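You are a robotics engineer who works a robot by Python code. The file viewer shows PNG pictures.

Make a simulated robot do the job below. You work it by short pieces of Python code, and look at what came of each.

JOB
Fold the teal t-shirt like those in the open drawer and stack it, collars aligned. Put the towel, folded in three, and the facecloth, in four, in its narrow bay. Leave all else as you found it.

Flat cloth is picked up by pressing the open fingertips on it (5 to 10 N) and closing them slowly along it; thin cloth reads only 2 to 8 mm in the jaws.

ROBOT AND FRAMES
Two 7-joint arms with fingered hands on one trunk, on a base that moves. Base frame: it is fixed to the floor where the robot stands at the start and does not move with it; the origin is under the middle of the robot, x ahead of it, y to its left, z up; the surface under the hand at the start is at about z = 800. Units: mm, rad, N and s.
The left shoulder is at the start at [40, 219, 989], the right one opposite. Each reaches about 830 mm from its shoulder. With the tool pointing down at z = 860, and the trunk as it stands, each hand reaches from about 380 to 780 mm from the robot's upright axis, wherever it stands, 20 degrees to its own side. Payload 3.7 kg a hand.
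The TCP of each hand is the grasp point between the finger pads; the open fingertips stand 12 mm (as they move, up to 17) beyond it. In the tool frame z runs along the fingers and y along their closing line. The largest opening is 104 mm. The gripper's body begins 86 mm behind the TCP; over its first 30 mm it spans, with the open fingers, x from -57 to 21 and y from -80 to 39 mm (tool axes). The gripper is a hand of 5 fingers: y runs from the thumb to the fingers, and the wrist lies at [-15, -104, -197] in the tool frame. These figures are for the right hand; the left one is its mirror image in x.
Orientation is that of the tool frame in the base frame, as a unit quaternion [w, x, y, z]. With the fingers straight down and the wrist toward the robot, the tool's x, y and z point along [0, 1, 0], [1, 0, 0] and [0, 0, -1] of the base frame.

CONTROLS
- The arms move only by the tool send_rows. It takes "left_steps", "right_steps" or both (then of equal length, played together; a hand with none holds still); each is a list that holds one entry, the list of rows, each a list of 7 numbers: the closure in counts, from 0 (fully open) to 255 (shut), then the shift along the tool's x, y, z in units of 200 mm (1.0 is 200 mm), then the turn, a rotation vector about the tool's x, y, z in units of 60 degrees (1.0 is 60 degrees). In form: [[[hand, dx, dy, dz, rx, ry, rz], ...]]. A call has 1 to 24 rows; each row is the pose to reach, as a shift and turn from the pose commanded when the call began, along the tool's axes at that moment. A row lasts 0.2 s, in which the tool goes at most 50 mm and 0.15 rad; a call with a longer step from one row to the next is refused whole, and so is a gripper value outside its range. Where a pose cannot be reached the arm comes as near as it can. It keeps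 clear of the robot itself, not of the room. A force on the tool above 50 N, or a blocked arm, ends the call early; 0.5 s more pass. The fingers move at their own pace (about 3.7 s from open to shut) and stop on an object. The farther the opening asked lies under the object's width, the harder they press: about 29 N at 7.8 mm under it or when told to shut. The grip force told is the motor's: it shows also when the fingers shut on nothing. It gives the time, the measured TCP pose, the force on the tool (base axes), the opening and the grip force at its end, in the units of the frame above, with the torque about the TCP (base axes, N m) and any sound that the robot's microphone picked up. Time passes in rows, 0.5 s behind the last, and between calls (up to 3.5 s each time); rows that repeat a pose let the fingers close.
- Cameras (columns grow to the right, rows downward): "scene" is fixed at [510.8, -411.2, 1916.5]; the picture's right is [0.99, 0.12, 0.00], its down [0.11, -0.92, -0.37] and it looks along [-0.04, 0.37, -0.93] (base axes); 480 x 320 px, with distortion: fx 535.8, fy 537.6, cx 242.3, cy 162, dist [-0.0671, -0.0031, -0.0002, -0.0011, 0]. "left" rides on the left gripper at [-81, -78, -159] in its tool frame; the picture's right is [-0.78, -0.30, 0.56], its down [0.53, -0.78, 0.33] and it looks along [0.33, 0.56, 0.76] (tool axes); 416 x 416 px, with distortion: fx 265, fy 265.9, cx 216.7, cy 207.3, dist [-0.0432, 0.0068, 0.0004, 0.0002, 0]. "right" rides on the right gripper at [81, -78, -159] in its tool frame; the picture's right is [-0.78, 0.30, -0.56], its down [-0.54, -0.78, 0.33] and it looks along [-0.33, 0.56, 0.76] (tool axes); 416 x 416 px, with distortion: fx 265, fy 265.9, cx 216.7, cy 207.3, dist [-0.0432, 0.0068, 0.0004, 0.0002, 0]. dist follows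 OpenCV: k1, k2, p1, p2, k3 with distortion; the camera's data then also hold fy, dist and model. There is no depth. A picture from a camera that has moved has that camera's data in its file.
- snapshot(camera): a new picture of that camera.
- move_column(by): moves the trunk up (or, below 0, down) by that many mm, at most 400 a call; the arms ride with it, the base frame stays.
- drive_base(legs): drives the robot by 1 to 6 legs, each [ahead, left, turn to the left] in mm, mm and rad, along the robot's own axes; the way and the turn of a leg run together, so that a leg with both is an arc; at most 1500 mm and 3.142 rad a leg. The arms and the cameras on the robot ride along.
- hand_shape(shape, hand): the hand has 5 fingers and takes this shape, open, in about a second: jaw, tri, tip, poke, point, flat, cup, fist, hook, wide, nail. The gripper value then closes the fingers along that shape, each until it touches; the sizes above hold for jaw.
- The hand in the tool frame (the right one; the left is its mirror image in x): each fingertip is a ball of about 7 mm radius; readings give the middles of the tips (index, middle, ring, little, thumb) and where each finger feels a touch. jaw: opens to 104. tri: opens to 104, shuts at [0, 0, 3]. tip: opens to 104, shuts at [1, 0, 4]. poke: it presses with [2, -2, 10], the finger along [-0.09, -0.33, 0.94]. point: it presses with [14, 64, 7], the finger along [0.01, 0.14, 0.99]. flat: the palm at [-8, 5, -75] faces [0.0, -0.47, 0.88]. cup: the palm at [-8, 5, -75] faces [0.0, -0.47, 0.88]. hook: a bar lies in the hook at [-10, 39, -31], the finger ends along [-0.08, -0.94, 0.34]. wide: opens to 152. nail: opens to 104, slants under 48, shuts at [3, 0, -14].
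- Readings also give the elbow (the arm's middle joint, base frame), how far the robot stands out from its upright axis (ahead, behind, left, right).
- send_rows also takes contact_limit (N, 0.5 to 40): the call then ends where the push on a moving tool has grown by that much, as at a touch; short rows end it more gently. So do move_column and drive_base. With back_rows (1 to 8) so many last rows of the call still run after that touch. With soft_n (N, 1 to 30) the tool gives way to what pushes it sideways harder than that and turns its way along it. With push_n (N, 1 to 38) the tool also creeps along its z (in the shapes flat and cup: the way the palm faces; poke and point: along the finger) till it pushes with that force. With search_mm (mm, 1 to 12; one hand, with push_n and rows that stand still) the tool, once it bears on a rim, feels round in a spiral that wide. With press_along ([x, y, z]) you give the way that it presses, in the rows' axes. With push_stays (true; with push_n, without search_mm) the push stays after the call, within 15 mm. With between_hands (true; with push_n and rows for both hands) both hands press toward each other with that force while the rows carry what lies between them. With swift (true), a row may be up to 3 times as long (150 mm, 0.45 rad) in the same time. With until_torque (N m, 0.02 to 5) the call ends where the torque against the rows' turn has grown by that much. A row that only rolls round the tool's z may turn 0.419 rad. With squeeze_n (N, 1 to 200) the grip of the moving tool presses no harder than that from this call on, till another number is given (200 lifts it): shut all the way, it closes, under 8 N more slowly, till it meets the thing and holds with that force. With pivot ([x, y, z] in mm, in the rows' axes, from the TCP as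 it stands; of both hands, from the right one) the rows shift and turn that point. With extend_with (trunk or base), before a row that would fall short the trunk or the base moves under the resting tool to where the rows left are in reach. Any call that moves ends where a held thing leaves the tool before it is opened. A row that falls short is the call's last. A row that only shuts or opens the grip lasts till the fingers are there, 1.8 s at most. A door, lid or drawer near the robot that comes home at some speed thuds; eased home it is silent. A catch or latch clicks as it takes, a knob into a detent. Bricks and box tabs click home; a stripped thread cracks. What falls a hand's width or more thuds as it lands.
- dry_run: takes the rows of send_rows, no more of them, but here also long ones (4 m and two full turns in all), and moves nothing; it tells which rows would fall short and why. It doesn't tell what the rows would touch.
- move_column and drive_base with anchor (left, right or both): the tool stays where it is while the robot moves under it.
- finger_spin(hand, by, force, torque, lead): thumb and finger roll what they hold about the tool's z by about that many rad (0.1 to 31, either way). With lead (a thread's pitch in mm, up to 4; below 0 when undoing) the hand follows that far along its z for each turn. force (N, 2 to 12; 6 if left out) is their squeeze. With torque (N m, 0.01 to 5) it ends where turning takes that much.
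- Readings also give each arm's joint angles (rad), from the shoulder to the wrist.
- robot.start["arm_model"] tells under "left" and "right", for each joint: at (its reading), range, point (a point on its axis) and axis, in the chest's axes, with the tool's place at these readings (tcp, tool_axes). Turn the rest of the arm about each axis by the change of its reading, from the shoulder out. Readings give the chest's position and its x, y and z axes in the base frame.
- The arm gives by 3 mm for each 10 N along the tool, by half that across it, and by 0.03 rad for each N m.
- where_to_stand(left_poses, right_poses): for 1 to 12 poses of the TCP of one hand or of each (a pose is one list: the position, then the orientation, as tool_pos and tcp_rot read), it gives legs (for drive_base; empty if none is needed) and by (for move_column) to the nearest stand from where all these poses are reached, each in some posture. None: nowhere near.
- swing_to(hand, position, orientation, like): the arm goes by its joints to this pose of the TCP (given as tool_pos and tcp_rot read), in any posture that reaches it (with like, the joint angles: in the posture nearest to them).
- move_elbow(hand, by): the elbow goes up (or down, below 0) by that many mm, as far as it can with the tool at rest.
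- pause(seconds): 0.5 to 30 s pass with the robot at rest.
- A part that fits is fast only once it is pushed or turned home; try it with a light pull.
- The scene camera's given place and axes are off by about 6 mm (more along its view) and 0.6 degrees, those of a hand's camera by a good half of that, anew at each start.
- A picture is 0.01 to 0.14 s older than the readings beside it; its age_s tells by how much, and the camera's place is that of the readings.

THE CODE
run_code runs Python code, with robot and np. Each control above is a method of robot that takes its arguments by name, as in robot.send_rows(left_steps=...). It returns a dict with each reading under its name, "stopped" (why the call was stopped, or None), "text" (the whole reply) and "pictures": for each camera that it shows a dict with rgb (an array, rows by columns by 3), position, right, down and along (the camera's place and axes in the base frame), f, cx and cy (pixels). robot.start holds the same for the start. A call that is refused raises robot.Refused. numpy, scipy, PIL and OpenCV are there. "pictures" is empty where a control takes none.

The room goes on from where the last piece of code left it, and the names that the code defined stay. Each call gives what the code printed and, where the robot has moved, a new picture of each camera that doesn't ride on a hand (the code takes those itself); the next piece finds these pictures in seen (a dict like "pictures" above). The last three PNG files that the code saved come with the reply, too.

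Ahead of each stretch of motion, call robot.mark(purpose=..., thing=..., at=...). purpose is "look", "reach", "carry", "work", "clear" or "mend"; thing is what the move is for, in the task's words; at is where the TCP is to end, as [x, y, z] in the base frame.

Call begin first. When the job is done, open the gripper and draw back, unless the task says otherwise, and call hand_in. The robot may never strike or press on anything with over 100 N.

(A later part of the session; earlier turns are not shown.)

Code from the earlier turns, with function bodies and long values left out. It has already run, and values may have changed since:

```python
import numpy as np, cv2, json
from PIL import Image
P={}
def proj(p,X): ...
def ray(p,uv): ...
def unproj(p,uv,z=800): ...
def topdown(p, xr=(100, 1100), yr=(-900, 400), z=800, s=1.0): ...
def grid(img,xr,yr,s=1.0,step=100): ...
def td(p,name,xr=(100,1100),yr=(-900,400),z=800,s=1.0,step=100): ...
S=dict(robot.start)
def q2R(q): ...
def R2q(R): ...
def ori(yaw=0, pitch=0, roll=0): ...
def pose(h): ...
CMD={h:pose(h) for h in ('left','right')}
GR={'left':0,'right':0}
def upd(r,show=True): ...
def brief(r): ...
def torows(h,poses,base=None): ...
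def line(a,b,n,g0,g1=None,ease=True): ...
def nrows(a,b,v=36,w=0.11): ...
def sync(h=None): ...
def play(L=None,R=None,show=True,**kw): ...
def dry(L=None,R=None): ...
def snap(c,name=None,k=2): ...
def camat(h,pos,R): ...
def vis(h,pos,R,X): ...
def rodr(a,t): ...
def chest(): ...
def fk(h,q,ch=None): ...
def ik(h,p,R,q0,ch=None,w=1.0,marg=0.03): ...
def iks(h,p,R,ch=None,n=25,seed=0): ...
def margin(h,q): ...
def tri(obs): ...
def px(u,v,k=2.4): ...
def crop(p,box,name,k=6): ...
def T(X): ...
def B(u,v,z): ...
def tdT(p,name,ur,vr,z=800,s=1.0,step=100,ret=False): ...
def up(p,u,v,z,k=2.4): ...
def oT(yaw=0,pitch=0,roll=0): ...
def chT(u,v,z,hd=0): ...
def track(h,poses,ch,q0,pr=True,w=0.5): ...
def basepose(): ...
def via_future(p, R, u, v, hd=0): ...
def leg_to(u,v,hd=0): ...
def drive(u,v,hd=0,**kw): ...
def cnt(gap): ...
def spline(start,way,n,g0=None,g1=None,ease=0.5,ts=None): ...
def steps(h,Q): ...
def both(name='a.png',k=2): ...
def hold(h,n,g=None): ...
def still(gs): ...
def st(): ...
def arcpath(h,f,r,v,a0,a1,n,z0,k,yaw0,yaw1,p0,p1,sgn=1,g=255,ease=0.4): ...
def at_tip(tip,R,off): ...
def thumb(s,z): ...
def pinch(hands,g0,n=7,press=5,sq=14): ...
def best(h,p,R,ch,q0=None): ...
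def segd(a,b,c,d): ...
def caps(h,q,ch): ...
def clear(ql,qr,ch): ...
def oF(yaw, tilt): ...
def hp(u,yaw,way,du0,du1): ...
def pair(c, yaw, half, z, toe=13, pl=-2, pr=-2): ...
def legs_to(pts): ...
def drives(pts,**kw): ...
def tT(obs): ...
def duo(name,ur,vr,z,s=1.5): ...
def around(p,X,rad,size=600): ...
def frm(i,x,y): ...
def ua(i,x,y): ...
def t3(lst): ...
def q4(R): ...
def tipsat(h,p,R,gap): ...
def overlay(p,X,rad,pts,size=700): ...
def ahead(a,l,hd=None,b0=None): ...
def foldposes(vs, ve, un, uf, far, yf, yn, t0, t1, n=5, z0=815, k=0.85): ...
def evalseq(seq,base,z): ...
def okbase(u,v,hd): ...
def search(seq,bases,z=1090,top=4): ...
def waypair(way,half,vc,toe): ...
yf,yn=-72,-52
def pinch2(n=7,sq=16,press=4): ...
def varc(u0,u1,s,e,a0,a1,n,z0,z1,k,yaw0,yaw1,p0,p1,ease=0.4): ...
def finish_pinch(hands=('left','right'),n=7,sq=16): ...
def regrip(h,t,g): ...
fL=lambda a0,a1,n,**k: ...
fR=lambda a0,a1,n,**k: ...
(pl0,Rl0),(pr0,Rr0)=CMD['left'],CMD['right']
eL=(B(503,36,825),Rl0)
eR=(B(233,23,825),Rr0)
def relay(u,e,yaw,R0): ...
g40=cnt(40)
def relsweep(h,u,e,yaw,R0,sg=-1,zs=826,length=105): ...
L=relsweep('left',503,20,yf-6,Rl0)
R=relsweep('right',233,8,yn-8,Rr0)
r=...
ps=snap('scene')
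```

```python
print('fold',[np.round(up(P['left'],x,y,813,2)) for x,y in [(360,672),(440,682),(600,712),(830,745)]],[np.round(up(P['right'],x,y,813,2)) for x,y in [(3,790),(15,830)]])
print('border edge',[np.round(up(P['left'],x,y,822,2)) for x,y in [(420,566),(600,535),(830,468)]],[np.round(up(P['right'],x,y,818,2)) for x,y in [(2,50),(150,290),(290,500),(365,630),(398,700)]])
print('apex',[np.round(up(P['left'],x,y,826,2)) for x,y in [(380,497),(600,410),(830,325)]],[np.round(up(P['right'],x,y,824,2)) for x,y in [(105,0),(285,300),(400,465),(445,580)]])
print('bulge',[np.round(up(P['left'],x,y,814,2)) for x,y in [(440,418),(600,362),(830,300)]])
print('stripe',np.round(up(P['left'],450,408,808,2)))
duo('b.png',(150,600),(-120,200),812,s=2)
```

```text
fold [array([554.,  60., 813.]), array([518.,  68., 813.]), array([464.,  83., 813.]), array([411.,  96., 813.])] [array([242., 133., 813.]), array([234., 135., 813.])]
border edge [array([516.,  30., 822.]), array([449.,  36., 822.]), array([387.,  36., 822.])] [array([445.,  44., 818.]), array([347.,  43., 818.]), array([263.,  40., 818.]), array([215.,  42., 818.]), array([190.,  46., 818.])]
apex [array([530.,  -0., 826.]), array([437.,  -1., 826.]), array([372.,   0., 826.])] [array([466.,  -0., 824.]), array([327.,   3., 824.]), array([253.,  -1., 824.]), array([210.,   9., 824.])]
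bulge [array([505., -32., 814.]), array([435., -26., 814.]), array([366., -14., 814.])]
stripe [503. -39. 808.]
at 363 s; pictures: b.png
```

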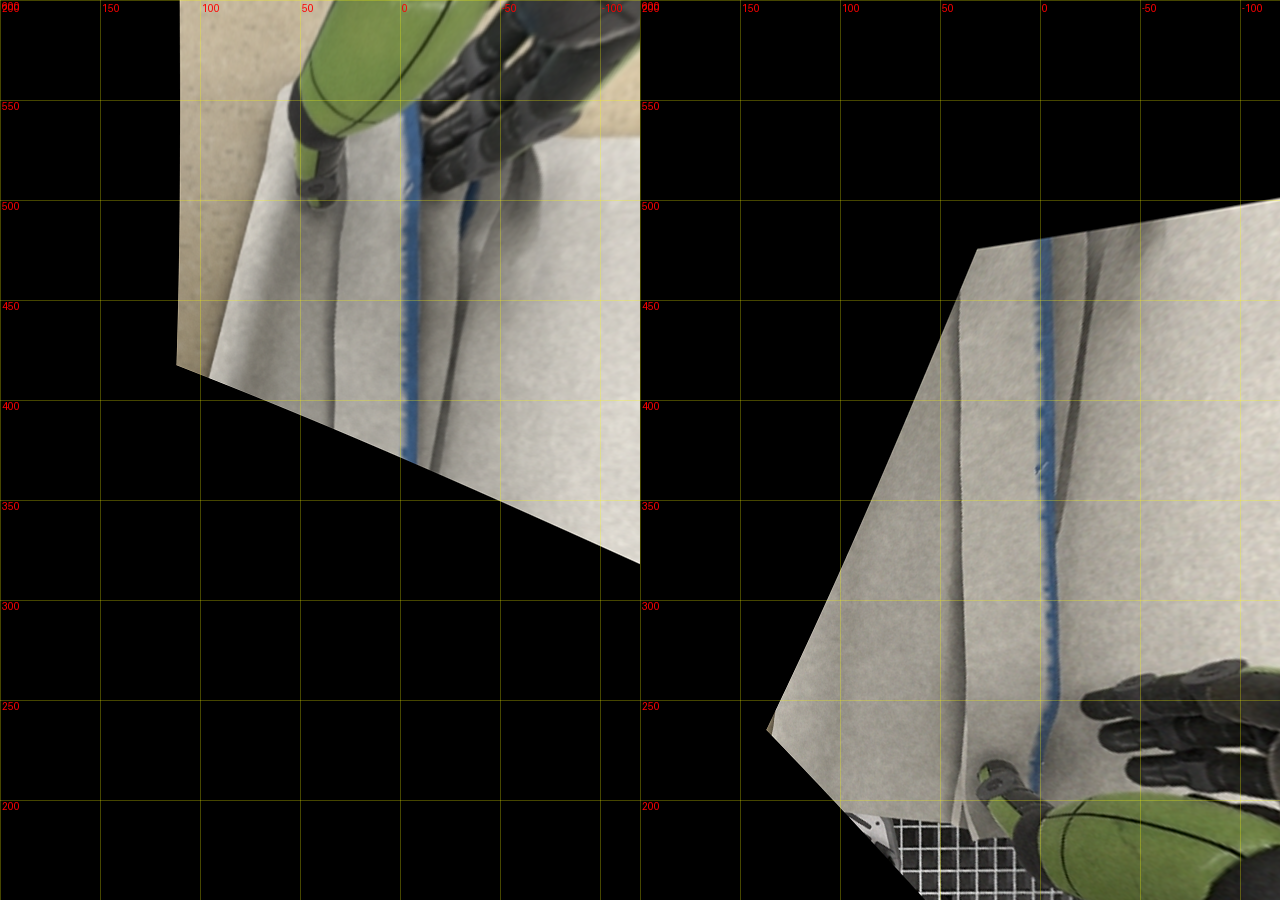

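```python
def bythumb(u,v,zb,R_,gap):
    # TCP such that the thumb ball's bottom is at (u,v,zb)
    return B(u,v,zb+7)-R_.apply([0,-(gap/2+7.3),2.7])
robot.mark(purpose='mend',thing='towel: draw the far side of the fold back and unroll the border',at=[float(x) for x in B(490,105,818)])
RL=oT(-82,11); RR=oT(-68,11); g6=cnt(6)
dL=(bythumb(497,58,812,RL,6),RL); dR=(bythumb(228,88,812,RR,6),RR)
def hop(h,d,g0,g1,up_=24,n=8):
    p,R_=CMD[h]
    Q=spline((p,R_),[(p+[0,0,up_],R_),(d[0]+[0,0,up_+8],d[1]),d],n+2,g0,ts=[0,0.25,0.7,1])
    gs=[g0,g0]+list(np.linspace(g0,g1,n-2)[1:])+[g1]*3
    return [(q[0],q[1],g_) for q,g_ in zip(Q,gs)]
L=hop('left',dL,g40,g6,n=10); R=hop('right',dR,g40,g6,n=10)
print(steps('left',L),steps('right',R),len(L))
eL=(dL[0]+B(-9,58,0),RL)
r=dry(L+line(dL,eL,4,g6),R+line(dR,dR,4,g6))
if 'every row' in r['text']:
    r=play(L,R,show=False); print(r['stopped']); st(); both('c.png')
    if not r['stopped']:
        L=[(*CMD['left'],g6)]*4+line(CMD['left'],(CMD['left'][0]+B(-9,58,0),CMD['left'][1]),7,g6); R=[(*CMD['right'],g6)]*11
        r=play(L,R,push_n=3,show=False); print(r['stopped']); st()
ps=snap('scene'); tdT(ps,'b.png',(100,650),(-350,300),808,s=1.5); both()
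```

```text
(np.float64(12.1), 0.037) (np.float64(26.5), 0.047) 12
every row is in reach
left fingertips at the last pose, as now bent (base frame): [[494.0, 24.0, 825.0], [511.0, 24.0, 825.0], [528.0, 24.0, 829.0], [542.0, 26.0, 841.0], [498.0, 78.0, 816.0]]
right fingertips at the last pose, as now bent (base frame): [[252.0, 27.0, 824.0], [235.0, 23.0, 824.0], [219.0, 19.0, 828.0], [204.0, 15.0, 840.0], [231.0, 78.0, 815.0]]
None
left T [498.53  48.35 824.  ] F [0.2, 0.0, 0.7] gap 3.8 gf 0.0
right T [231.23  77.37 822.7 ] F [0.3, -1.1, 1.0] gap 5.2 gf 0.1
None
left T [489.95 104.23 817.8 ] F [0.1, -1.4, 4.8] gap 3.8 gf 0.0
right T [231.31  75.77 819.8 ] F [-0.2, -0.1, 3.7] gap 4.2 gf 0.1
at 369 s; pictures: scene, c.png, b.png, a.png
```

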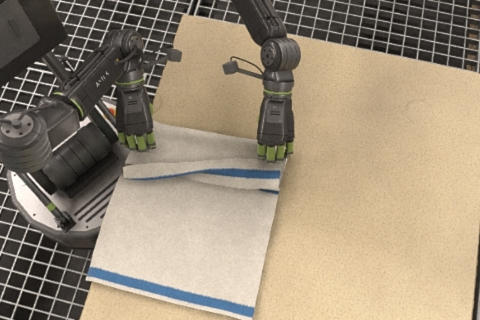

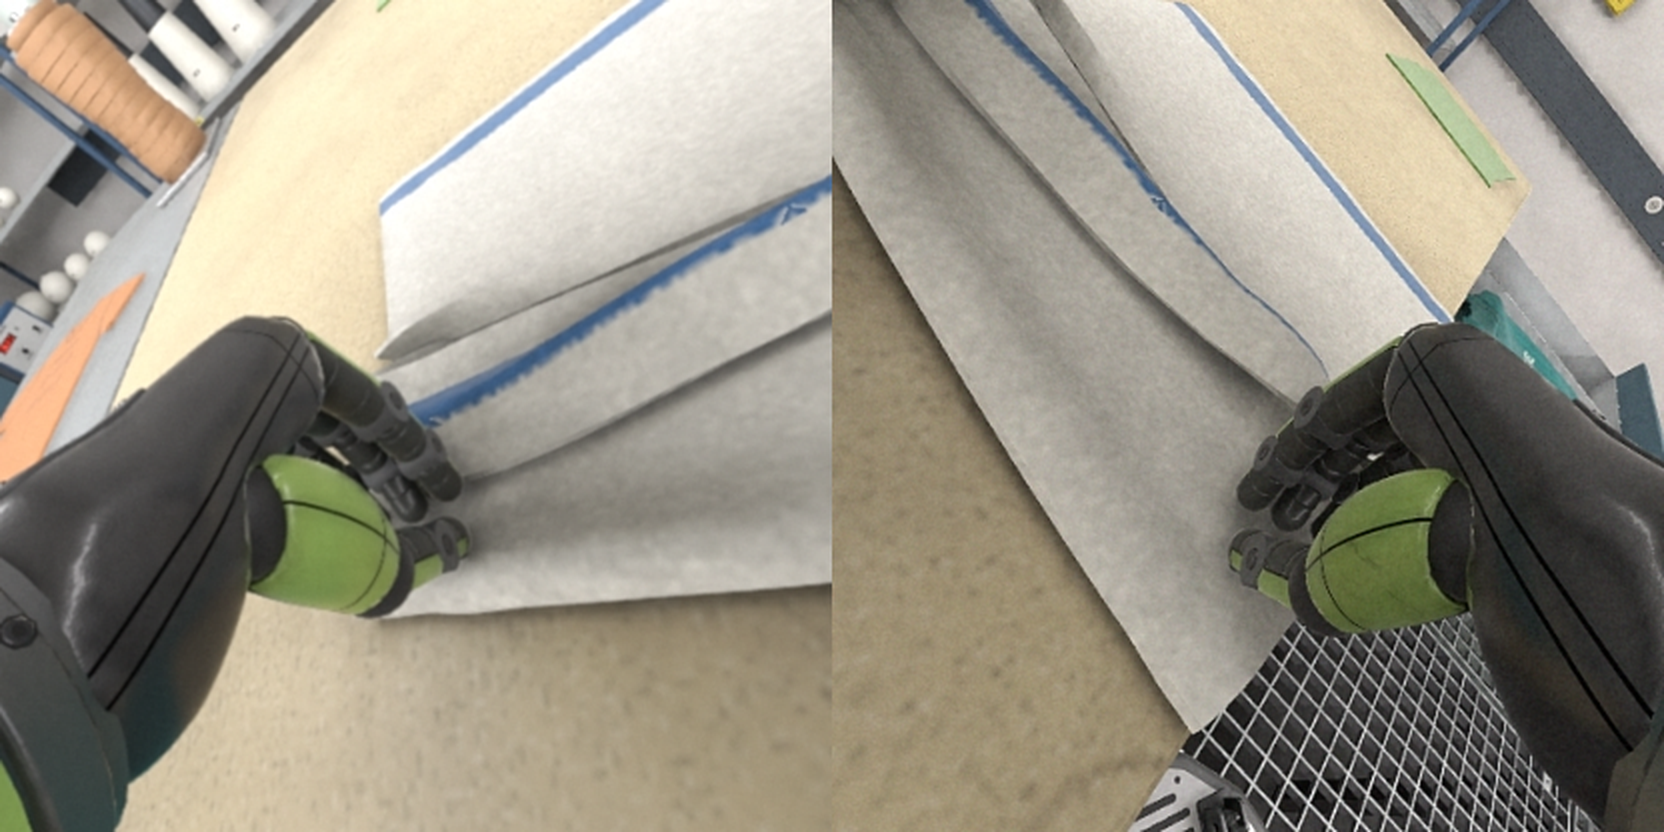

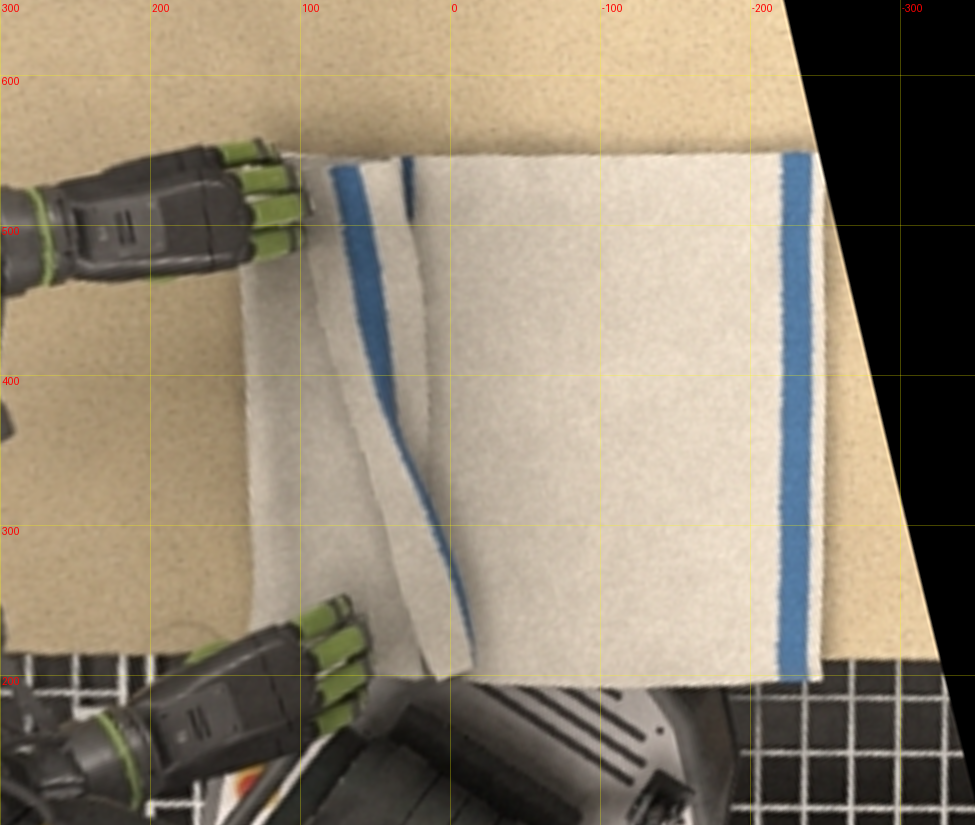

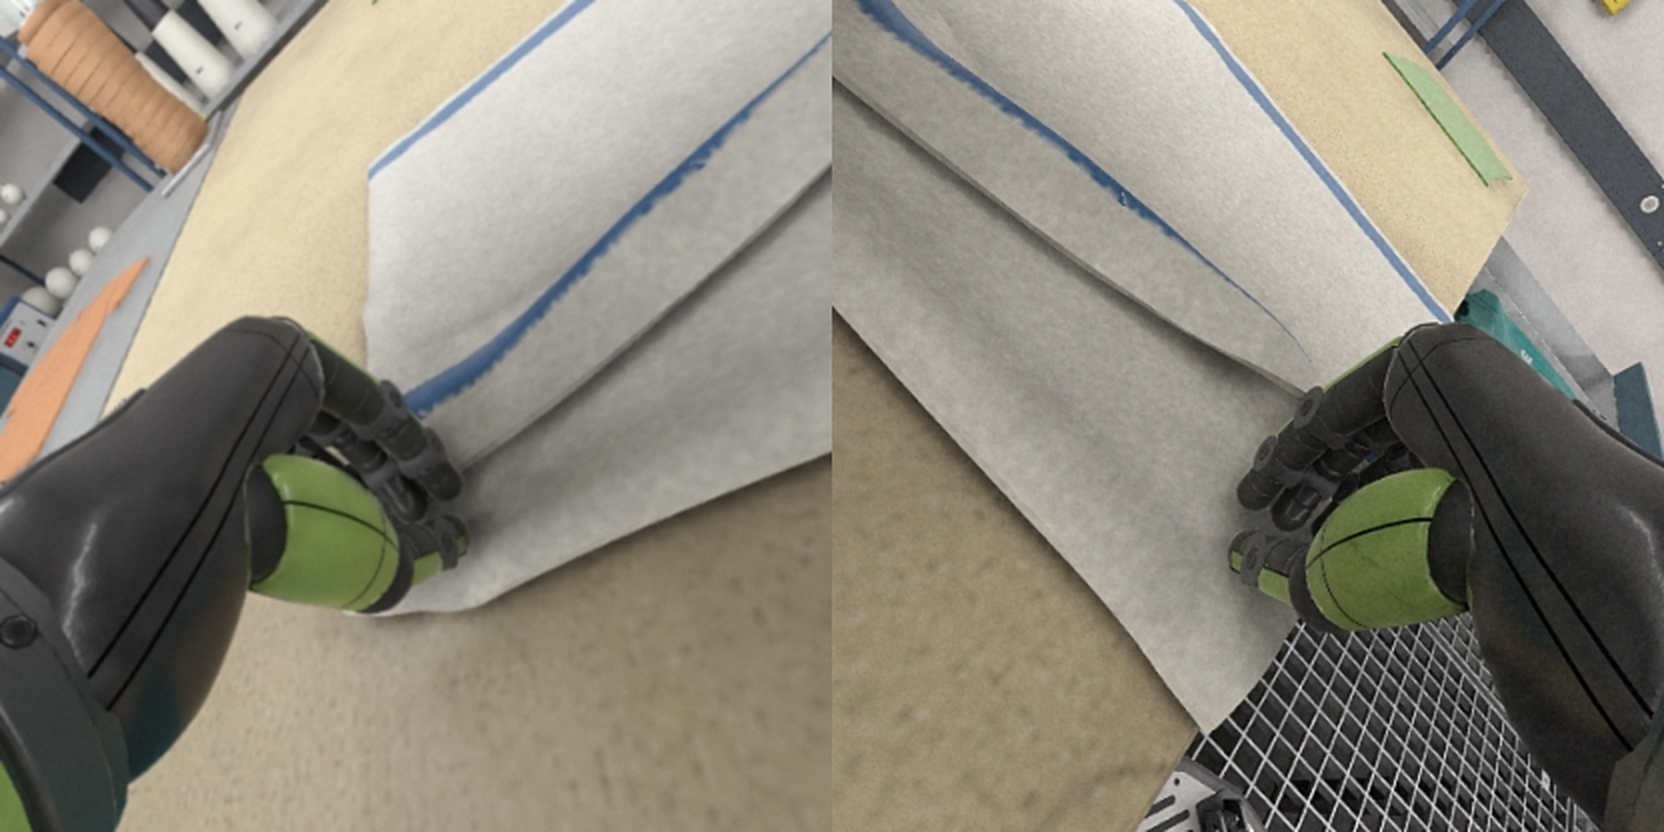

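```python
def thumbpos(h):
    p,R_=pose(h); return p+R_.apply(S[h+'_fingertips'][4])
def stroke(h,yaw,g0,g1,n,dz=4.5,pmax=11):
    p,R_=CMD[h]; th=p+R_.apply([0,-(g0/2+7.3),2.7]); Q=[]
    for i in range(1,n+1):
        gp=g0+(g1-g0)*i/n; pit=min(pmax,np.degrees(np.arcsin(dz/(gp+14.6)))); Rn=oT(yaw,pit)
        Q.append((th-Rn.apply([0,-(gp/2+7.3),2.7]),Rn,cnt(gp)))
    return Q
print(T(thumbpos('left')),T(thumbpos('right')))
L=stroke('left',-82,5,103,20); R=stroke('right',-68,5,103,20)
r=dry(L,R)
if 'every row' in r['text']:
    r=play(L,R,push_n=3,show=False); print(r['stopped']); st(); print(T(thumbpos('left')),T(thumbpos('right')))
ps=snap('scene'); tdT(ps,'b.png',(100,650),(-350,300),808,s=1.5); both()
```

```text
[489.59 112.13 812.77] [227.08  85.54 814.72]
every row is in reach
left fingertips at the last pose, as now bent (base frame): [[494.0, -11.0, 812.0], [511.0, -10.0, 811.0], [527.0, -11.0, 815.0], [543.0, -11.0, 827.0], [500.0, 9.0, 812.0]]
right fingertips at the last pose, as now bent (base frame): [[260.0, -7.0, 816.0], [243.0, -11.0, 816.0], [228.0, -16.0, 820.0], [213.0, -22.0, 833.0], [248.0, 12.0, 817.0]]
None
left T [496.47  56.77 817.5 ] F [0.2, 0.6, 1.9] gap 96.5 gf 0.1
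right T [250.06  29.6  819.1 ] F [0.7, 0.4, 2.1] gap 103.5 gf 0.1
[487.14 112.8  813.55] [228.55  83.97 814.87]
at 375 s; pictures: scene, b.png, a.png
```

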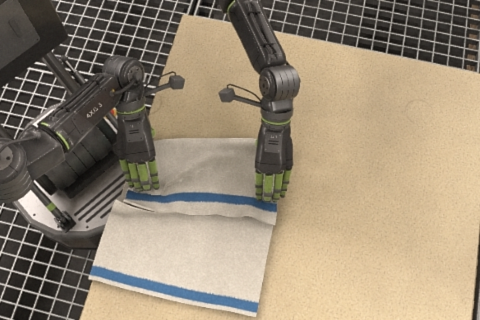

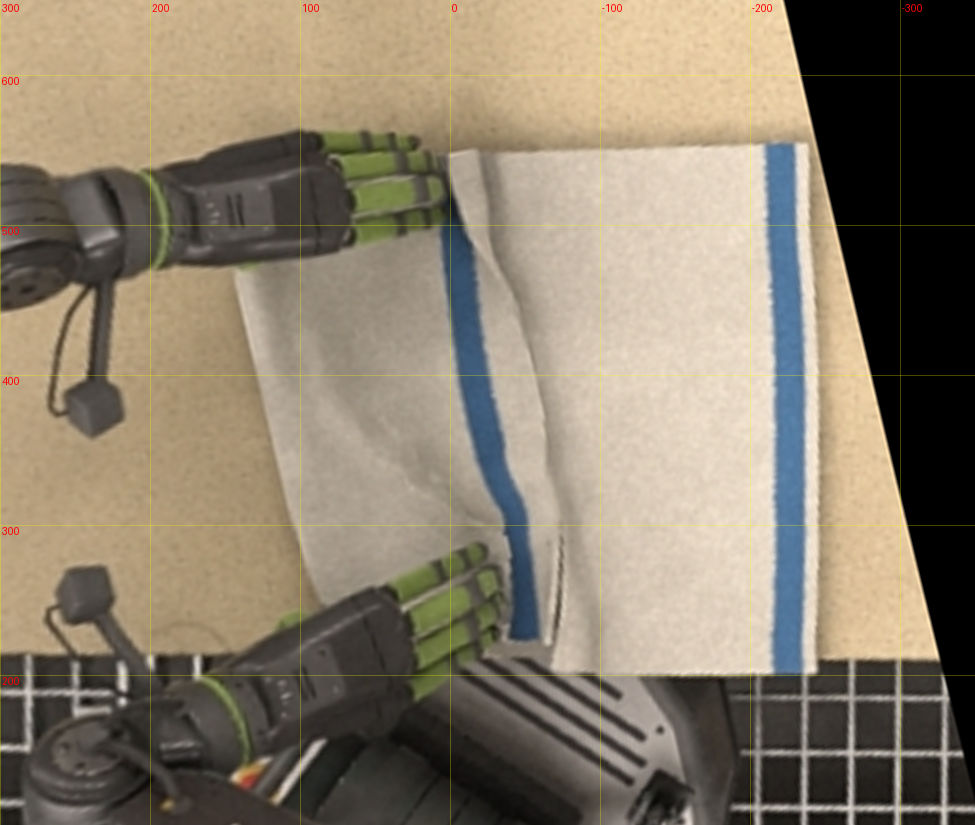

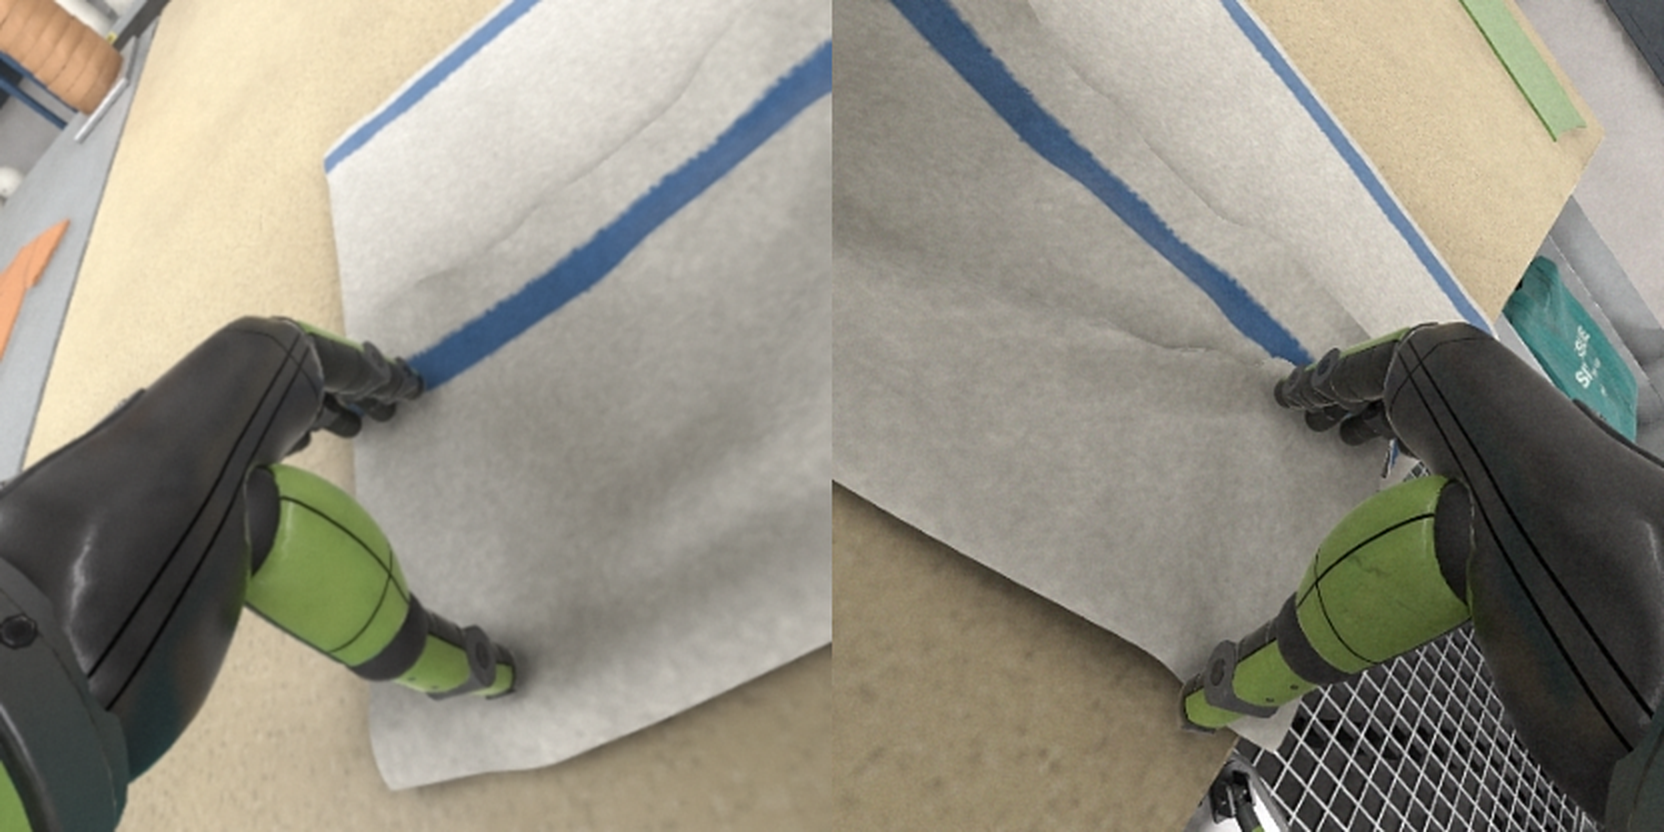

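```python
print([np.round(up(P['left'],x,y,813,2)) for x,y in [(392,788),(550,768),(830,640)]],[np.round(up(P['right'],x,y,813,2)) for x,y in [(2,480),(300,645),(440,750)]])
gL,gR=GR['left'],GR['right']
R=line(CMD['right'],(CMD['right'][0]+B(-20,52,0),CMD['right'][1]),7,gR); L=[(*CMD['left'],gL)]*7
r=dry(L,R)
if 'every row' in r['text']:
    r=play(L,R,push_n=3,show=False); print(r['stopped']); st()
ps=snap('scene'); tdT(ps,'b.png',(100,650),(-350,300),808,s=1.5); both()
```

```text
[array([535., 137., 813.]), array([478., 139., 813.]), array([401., 124., 813.])] [array([337., 119., 813.]), array([252.,  91., 813.]), array([194.,  80., 813.])]
every row is in reach
left fingertips at the last pose, as now bent (base frame): [[496.0, -58.0, 816.0], [513.0, -59.0, 815.0], [530.0, -58.0, 819.0], [545.0, -54.0, 838.0], [498.0, 55.0, 813.0]]
right fingertips at the last pose, as now bent (base frame): [[258.0, 1.0, 818.0], [242.0, -4.0, 817.0], [226.0, -9.0, 821.0], [210.0, -10.0, 840.0], [221.0, 113.0, 814.0]]
None
left T [497.08  56.64 816.7 ] F [-0.2, 0.3, 3.2] gap 94.0 gf 0.1
right T [230.11  81.88 815.4 ] F [0.8, -1.4, 2.1] gap 103.3 gf 0.1
at 380 s; pictures: scene, b.png, a.png
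```

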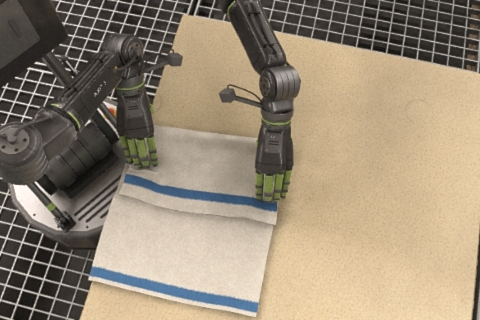

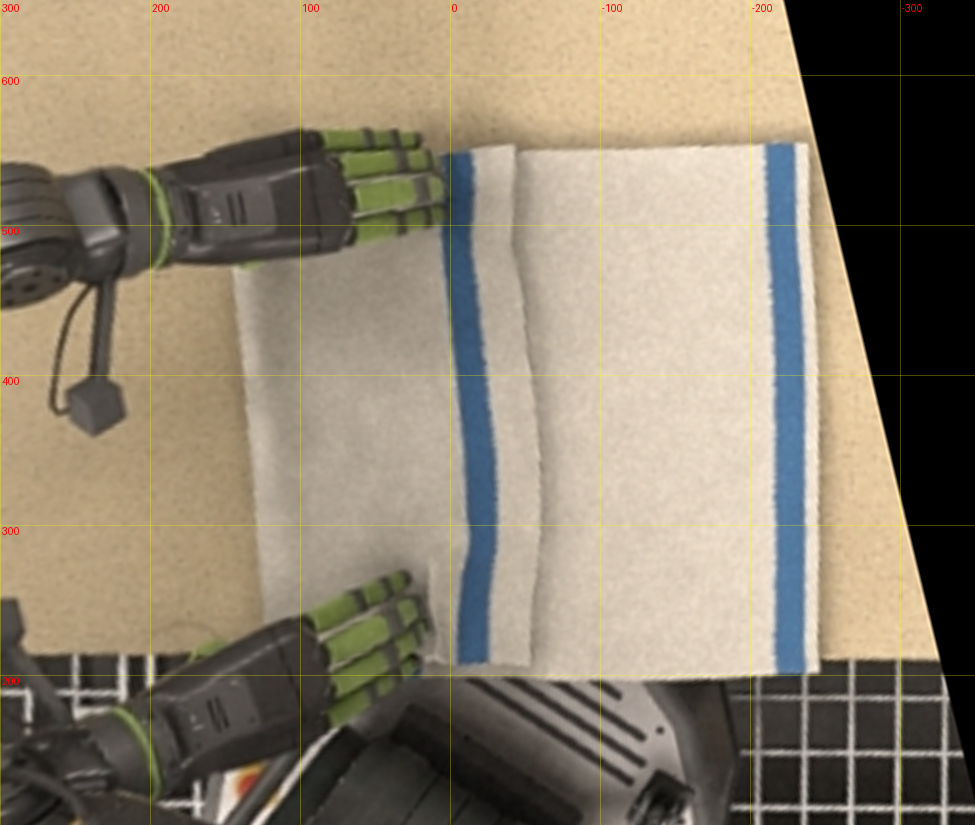

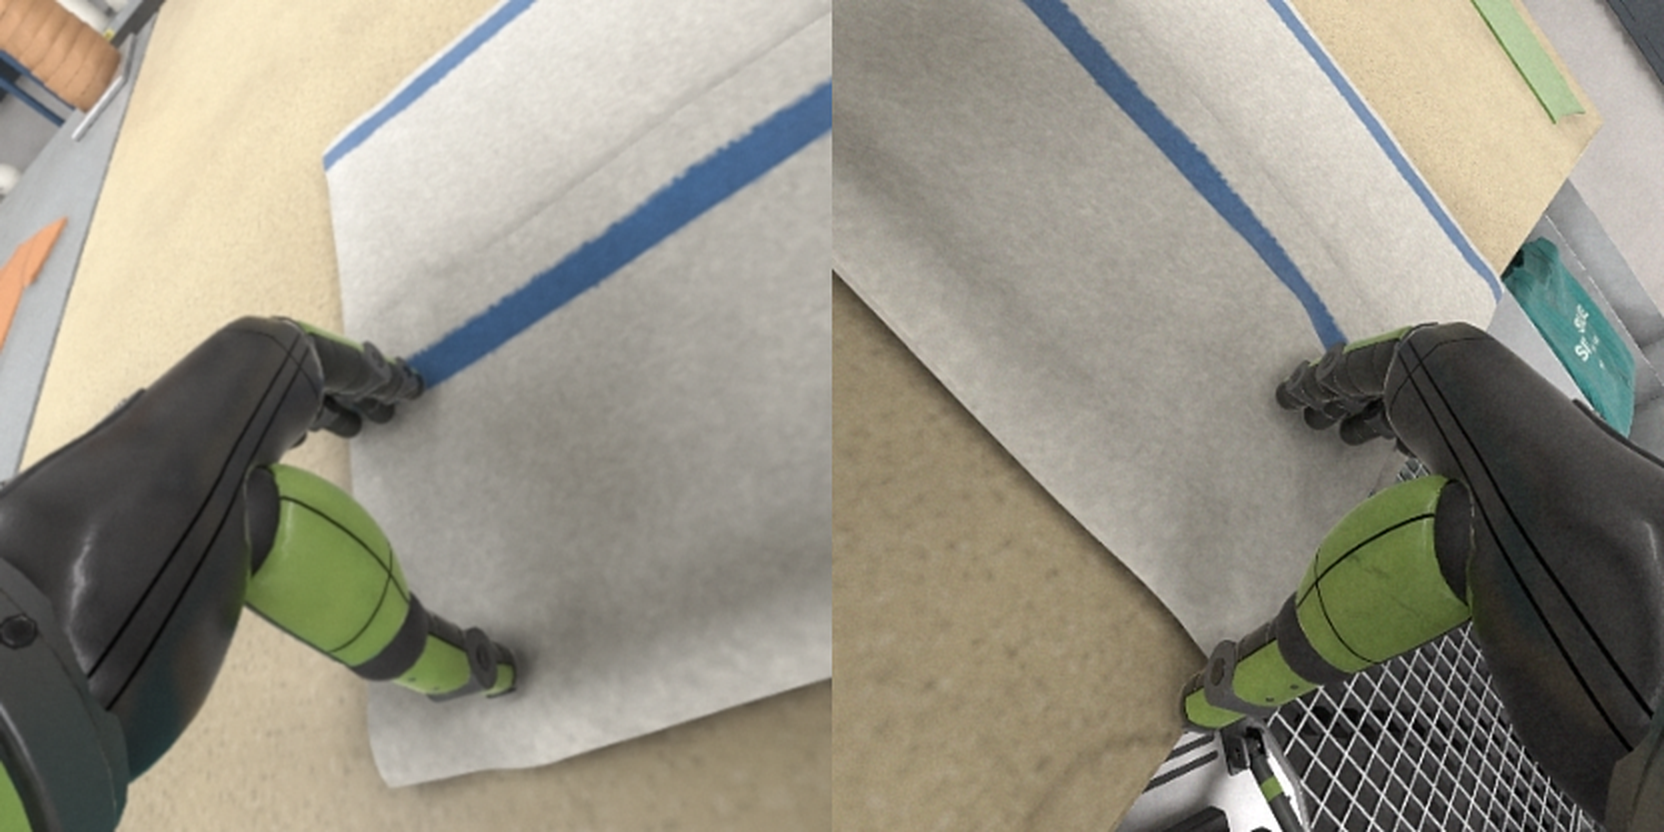

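```python
def seq2(yf,yn,pts):
    return [((B(508,v,z),oT(yf,p)),(B(236,v-4,z),oT(yn,p))) for v,z,p in pts]
pts=[(-222,815,2.5),(-100,925,5),(30,838,0),(110,842,-5)]
for yf,yn in [(-80,-66),(-75,-58)]:
    sq_=seq2(yf,yn,pts)
    for b_ in [(-140,168,-33),(-110,120,-42),(-90,120,-40),(-100,80,-35),(-80,100,-38),(-90,150,-45),(-70,140,-42),(-100,50,-35)]:
        print(yf,yn,b_,[evalseq([q],b_,1088)[:3] for q in sq_],round(np.hypot(b_[0]-260,b_[1]-388)))
```

```text
-80 -66 (-140, 168, -33) [(37.9, 57, 149), (0.0, 100, 149), (0.0, 97, 92), (0.5, 95, 73)] 457
-80 -66 (-110, 120, -42) [(0.0, 99, 146), (0.0, 100, 85), (12.5, 99, 28), (52.7, 87, 12)] 457
-80 -66 (-90, 120, -40) [(0.0, 99, 142), (0.0, 100, 73), (4.1, 91, 13), (43.1, 80, 2)] 441
-80 -66 (-100, 80, -35) [(0.0, 99, 139), (0.0, 100, 64), (15.8, 90, 19), (55.6, 86, 11)] 474
-80 -66 (-80, 100, -38) [(0.0, 99, 134), (0.0, 100, 56), (9.9, 85, 1), (48.9, 74, -6)] 446
-80 -66 (-90, 150, -45) [(0.0, 99, 150), (0.0, 100, 87), (0.0, 96, 16), (38.5, 79, 0)] 423
-80 -66 (-70, 140, -42) [(0.0, 99, 140), (0.0, 100, 69), (0.0, 91, -2), (33.1, 71, -12)] 413
-80 -66 (-100, 50, -35) [(0.0, 99, 124), (0.0, 100, 47), (34.1, 88, 14), (75.1, 83, 6)] 494
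-75 -58 (-140, 168, -33) [(33.4, 75, 148), (0.0, 114, 142), (0.0, 111, 87), (0.0, 103, 65)] 457
-75 -58 (-110, 120, -42) [(0.0, 112, 146), (0.0, 114, 81), (3.8, 95, 20), (45.7, 84, 7)] 457
-75 -58 (-90, 120, -40) [(0.0, 112, 139), (0.0, 114, 69), (0.0, 91, 4), (36.4, 76, -4)] 441
-75 -58 (-100, 80, -35) [(0.0, 112, 129), (0.0, 114, 58), (8.1, 87, 10), (49.2, 82, 5)] 474
-75 -58 (-80, 100, -38) [(0.0, 112, 124), (0.0, 114, 51), (2.4, 81, -9), (42.5, 70, -13)] 446
-75 -58 (-90, 150, -45) [(0.0, 112, 150), (0.0, 114, 84), (0.0, 100, 9), (31.4, 75, -5)] 423
-75 -58 (-70, 140, -42) [(0.0, 112, 138), (0.0, 114, 65), (0.0, 95, -6), (26.5, 67, -19)] 413
-75 -58 (-100, 50, -35) [(0.0, 112, 119), (0.0, 114, 41), (26.4, 84, 5), (68.7, 79, 0)] 494
at 380 s; pictures: none, as the robot has not moved
```

```python
pts=[(-215,815,2.5),(-232,835,2.5),(-100,925,5),(30,838,0),(110,842,-5)]
for yf,yn in [(-78,-62)]:
    sq_=seq2(yf,yn,pts)
    for b_ in [(-115,165,-38),(-110,180,-40),(-120,150,-38),(-110,150,-34),(-105,165,-35),(-120,140,-34),(-125,160,-40)]:
        print(yf,yn,b_,[evalseq([q],b_,1088)[:3] for q in sq_],round(np.hypot(b_[0]-260,b_[1]-388)))
```

```text
-78 -62 (-115, 165, -38) [(3.9, 101, 158), (10.6, 94, 156), (0.0, 107, 120), (0.0, 104, 56), (9.9, 97, 36)] 436
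-78 -62 (-110, 180, -40) [(3.2, 102, 159), (10.0, 95, 158), (0.0, 107, 125), (0.0, 104, 57), (5.8, 97, 33)] 424
-78 -62 (-120, 150, -38) [(0.1, 106, 158), (5.8, 99, 159), (0.0, 107, 115), (0.0, 104, 51), (20.1, 98, 36)] 448
-78 -62 (-110, 150, -34) [(5.2, 100, 152), (11.7, 92, 150), (0.0, 107, 110), (0.0, 104, 52), (6.2, 91, 34)] 440
-78 -62 (-105, 165, -35) [(7.1, 98, 151), (13.8, 90, 150), (0.0, 107, 114), (0.0, 104, 54), (0.0, 91, 32)] 428
-78 -62 (-120, 140, -34) [(5.8, 99, 154), (12.1, 92, 153), (0.0, 107, 113), (0.0, 104, 55), (13.9, 94, 41)] 454
-78 -62 (-125, 160, -40) [(1.3, 104, 162), (7.7, 97, 162), (0.0, 107, 123), (0.0, 104, 56), (21.3, 101, 39)] 447
at 380 s; pictures: none, as the robot has not moved
```

```python
yf,yn=-74,-62; st2=(-110,150,-39); g42=cnt(43)
R=line(CMD['right'],(CMD['right'][0]+B(-3,13,0),CMD['right'][1]),3,gR); L=[(*CMD['left'],gL)]*3
r=play(L,R,push_n=3,show=False); print(r['stopped'])
tL=(B(512,-215,819),oT(yf,2.5)); tR=(B(228,-221,819),oT(yn,2.5))
hovL=(tL[0]+B(0,6,45),tL[1]); hovR=(tR[0]+B(0,6,45),tR[1])
preL=via_future(*hovL,*st2); preR=via_future(*hovR,*st2); print(T(preL[0]),T(preR[0]))
robot.mark(purpose='reach',thing='right corners of the towel',at=[float(x) for x in tL[0]])
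def liftgo(h,to,g0,g1,n,up_=40,hold=2):
    p,R_=CMD[h]; Q=spline((p,R_),[(p+[0,0,up_],R_),to],n,g0,ts=[0,0.2,1])
    gs=[g0]*hold+list(np.linspace(g0,g1,n-hold))
    return [(q[0],q[1],x) for q,x in zip(Q,gs)]
L=liftgo('left',preL,gL,g42,14); R=liftgo('right',preR,gR,g42,14)
r=dry(L,R)
if 'every row' in r['text']:
    r=play(L,R,show=False); print(r['stopped'])
    if not r['stopped']: r=drive(*st2)
    st(); both()
    pl=tipsat('left',tL[0]-[0,0,10],tL[1],43); pr=tipsat('right',tR[0]-[0,0,10],tR[1],43)
    a,_=overlay(P['left'],tL[0],70,pl); c,_=overlay(P['right'],tR[0],70,pr)
    Image.fromarray(np.hstack([a,c])).save('c.png')
ps=snap('scene'); tdT(ps,'b.png',(100,650),(-350,300),808,s=1.5)
```

```text
None
[ 516.22 -121.77  864.  ] [ 234.49 -158.1   864.  ]
every row is in reach
left fingertips at the last pose, as now bent (base frame): [[508.0, -237.0, 863.0], [525.0, -232.0, 862.0], [541.0, -229.0, 866.0], [555.0, -221.0, 885.0], [484.0, -127.0, 859.0]]
right fingertips at the last pose, as now bent (base frame): [[248.0, -233.0, 862.0], [233.0, -241.0, 861.0], [218.0, -249.0, 865.0], [203.0, -253.0, 884.0], [187.0, -131.0, 858.0]]
None
leg [35.75  2.84 -0.11]
t 388.5 stopped: None base [-92.1, 159.0, -0.795] chest [-91.3, 154.8, 1088.6]
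  left [484.9, -265.9, 863.3] z [ 0.01 -0.04 -1.  ] y [ 0.16 -0.99  0.04] F [0.6, 0.1, 0.2] gap 43.0 gf 0.0 elb [359.8, 119.0, 1051.1]
  right [203.6, -240.0, 862.0] z [ 0.01 -0.04 -1.  ] y [ 0.37 -0.93  0.04] F [0.6, -0.6, 0.6] gap 43.9 gf 0.0 elb [-81.8, -307.1, 1130.1]
base T [-109.51  147.55    0.  ] -39.05014471290045
left T [ 511.88 -209.3   863.3 ] F [0.6, 0.1, 0.2] gap 43.0 gf 0.0
right T [ 229.46 -215.41  862.  ] F [0.6, -0.6, 0.6] gap 43.9 gf 0.0
at 389 s; pictures: scene, a.png, c.png, b.png
```

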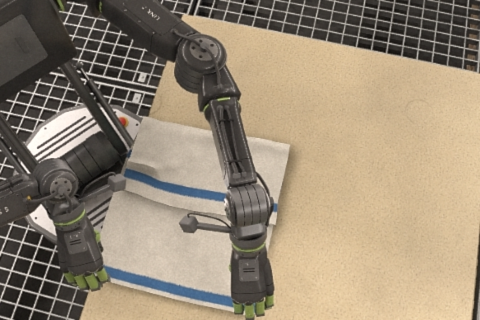

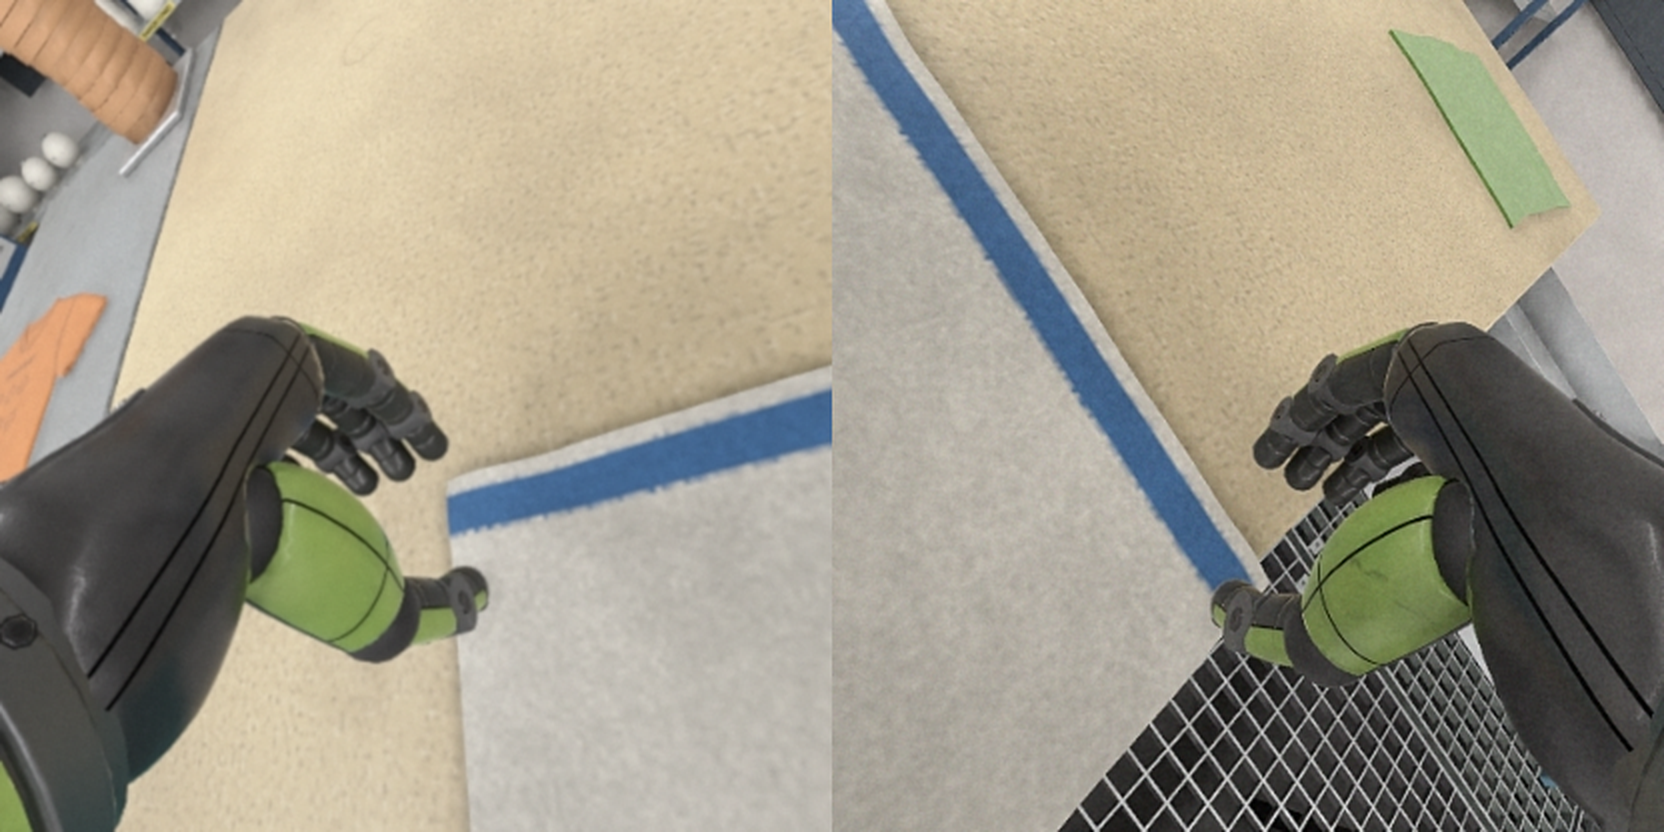

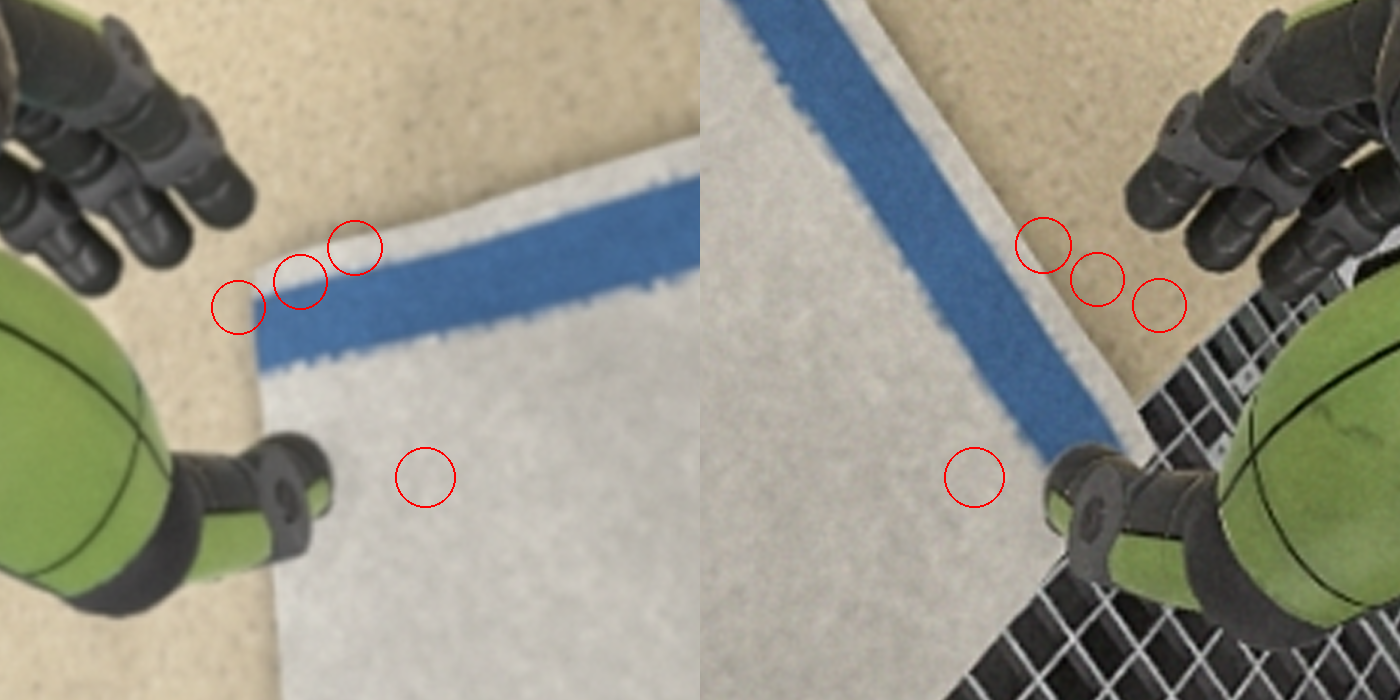

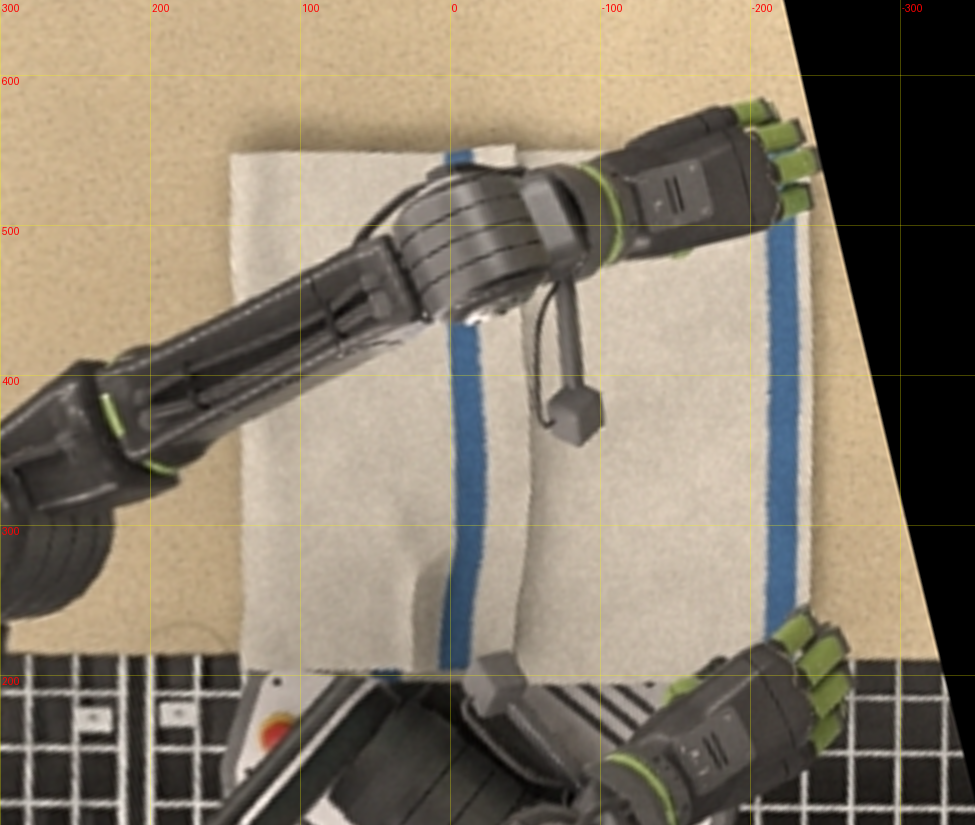

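```python
tL=(B(509,-214,819),oT(yf,2.5)); tR=(B(226,-209,819),oT(yn-4,2.5))
L=line(CMD['left'],tL,4,g42); R=line(CMD['right'],tR,4,g42)
r=dry(L,R)
if 'every row' in r['text']:
    r=play(L,R,show=False); st()
    if not r['stopped']: r=pinch(('left','right'),g42,n=8,press=5,sq=16)
both(); ps=snap('scene'); tdT(ps,'b.png',(100,650),(-350,300),808,s=1.5)
```

```text
every row is in reach
left fingertips at the last pose, as now bent (base frame): [[480.0, -298.0, 816.0], [497.0, -295.0, 817.0], [514.0, -294.0, 821.0], [529.0, -292.0, 833.0], [477.0, -241.0, 815.0]]
right fingertips at the last pose, as now bent (base frame): [[215.0, -259.0, 817.0], [199.0, -263.0, 816.0], [184.0, -268.0, 820.0], [170.0, -274.0, 833.0], [192.0, -204.0, 815.0]]
left T [ 509.72 -212.36  819.5 ] F [0.3, 0.1, 0.6] gap 43.0 gf 0.0
right T [ 226.17 -208.64  819.  ] F [0.4, -0.6, 0.7] gap 43.9 gf 0.0
stopped None
left T [ 509.1  -214.04  812.2 ] F [-0.5, 0.9, 8.6] gap 9.2 gf 16.1
right T [ 226.8  -208.87  812.8 ] F [1.4, -0.9, 8.4] gap 9.0 gf 15.8
[[-6.5, 13.6, 3.7], [10.9, 10.0, 2.9], [27.6, 8.2, 0.6], [42.4, 9.2, -12.7], [-1.0, -4.2, 0.2]]
[[5.2, 12.2, 3.7], [-11.2, 10.4, 2.9], [-27.1, 7.1, -0.4], [-42.8, 8.8, -11.4], [1.2, -4.9, 0.5]]
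at 397 s; pictures: scene, a.png, b.png
```

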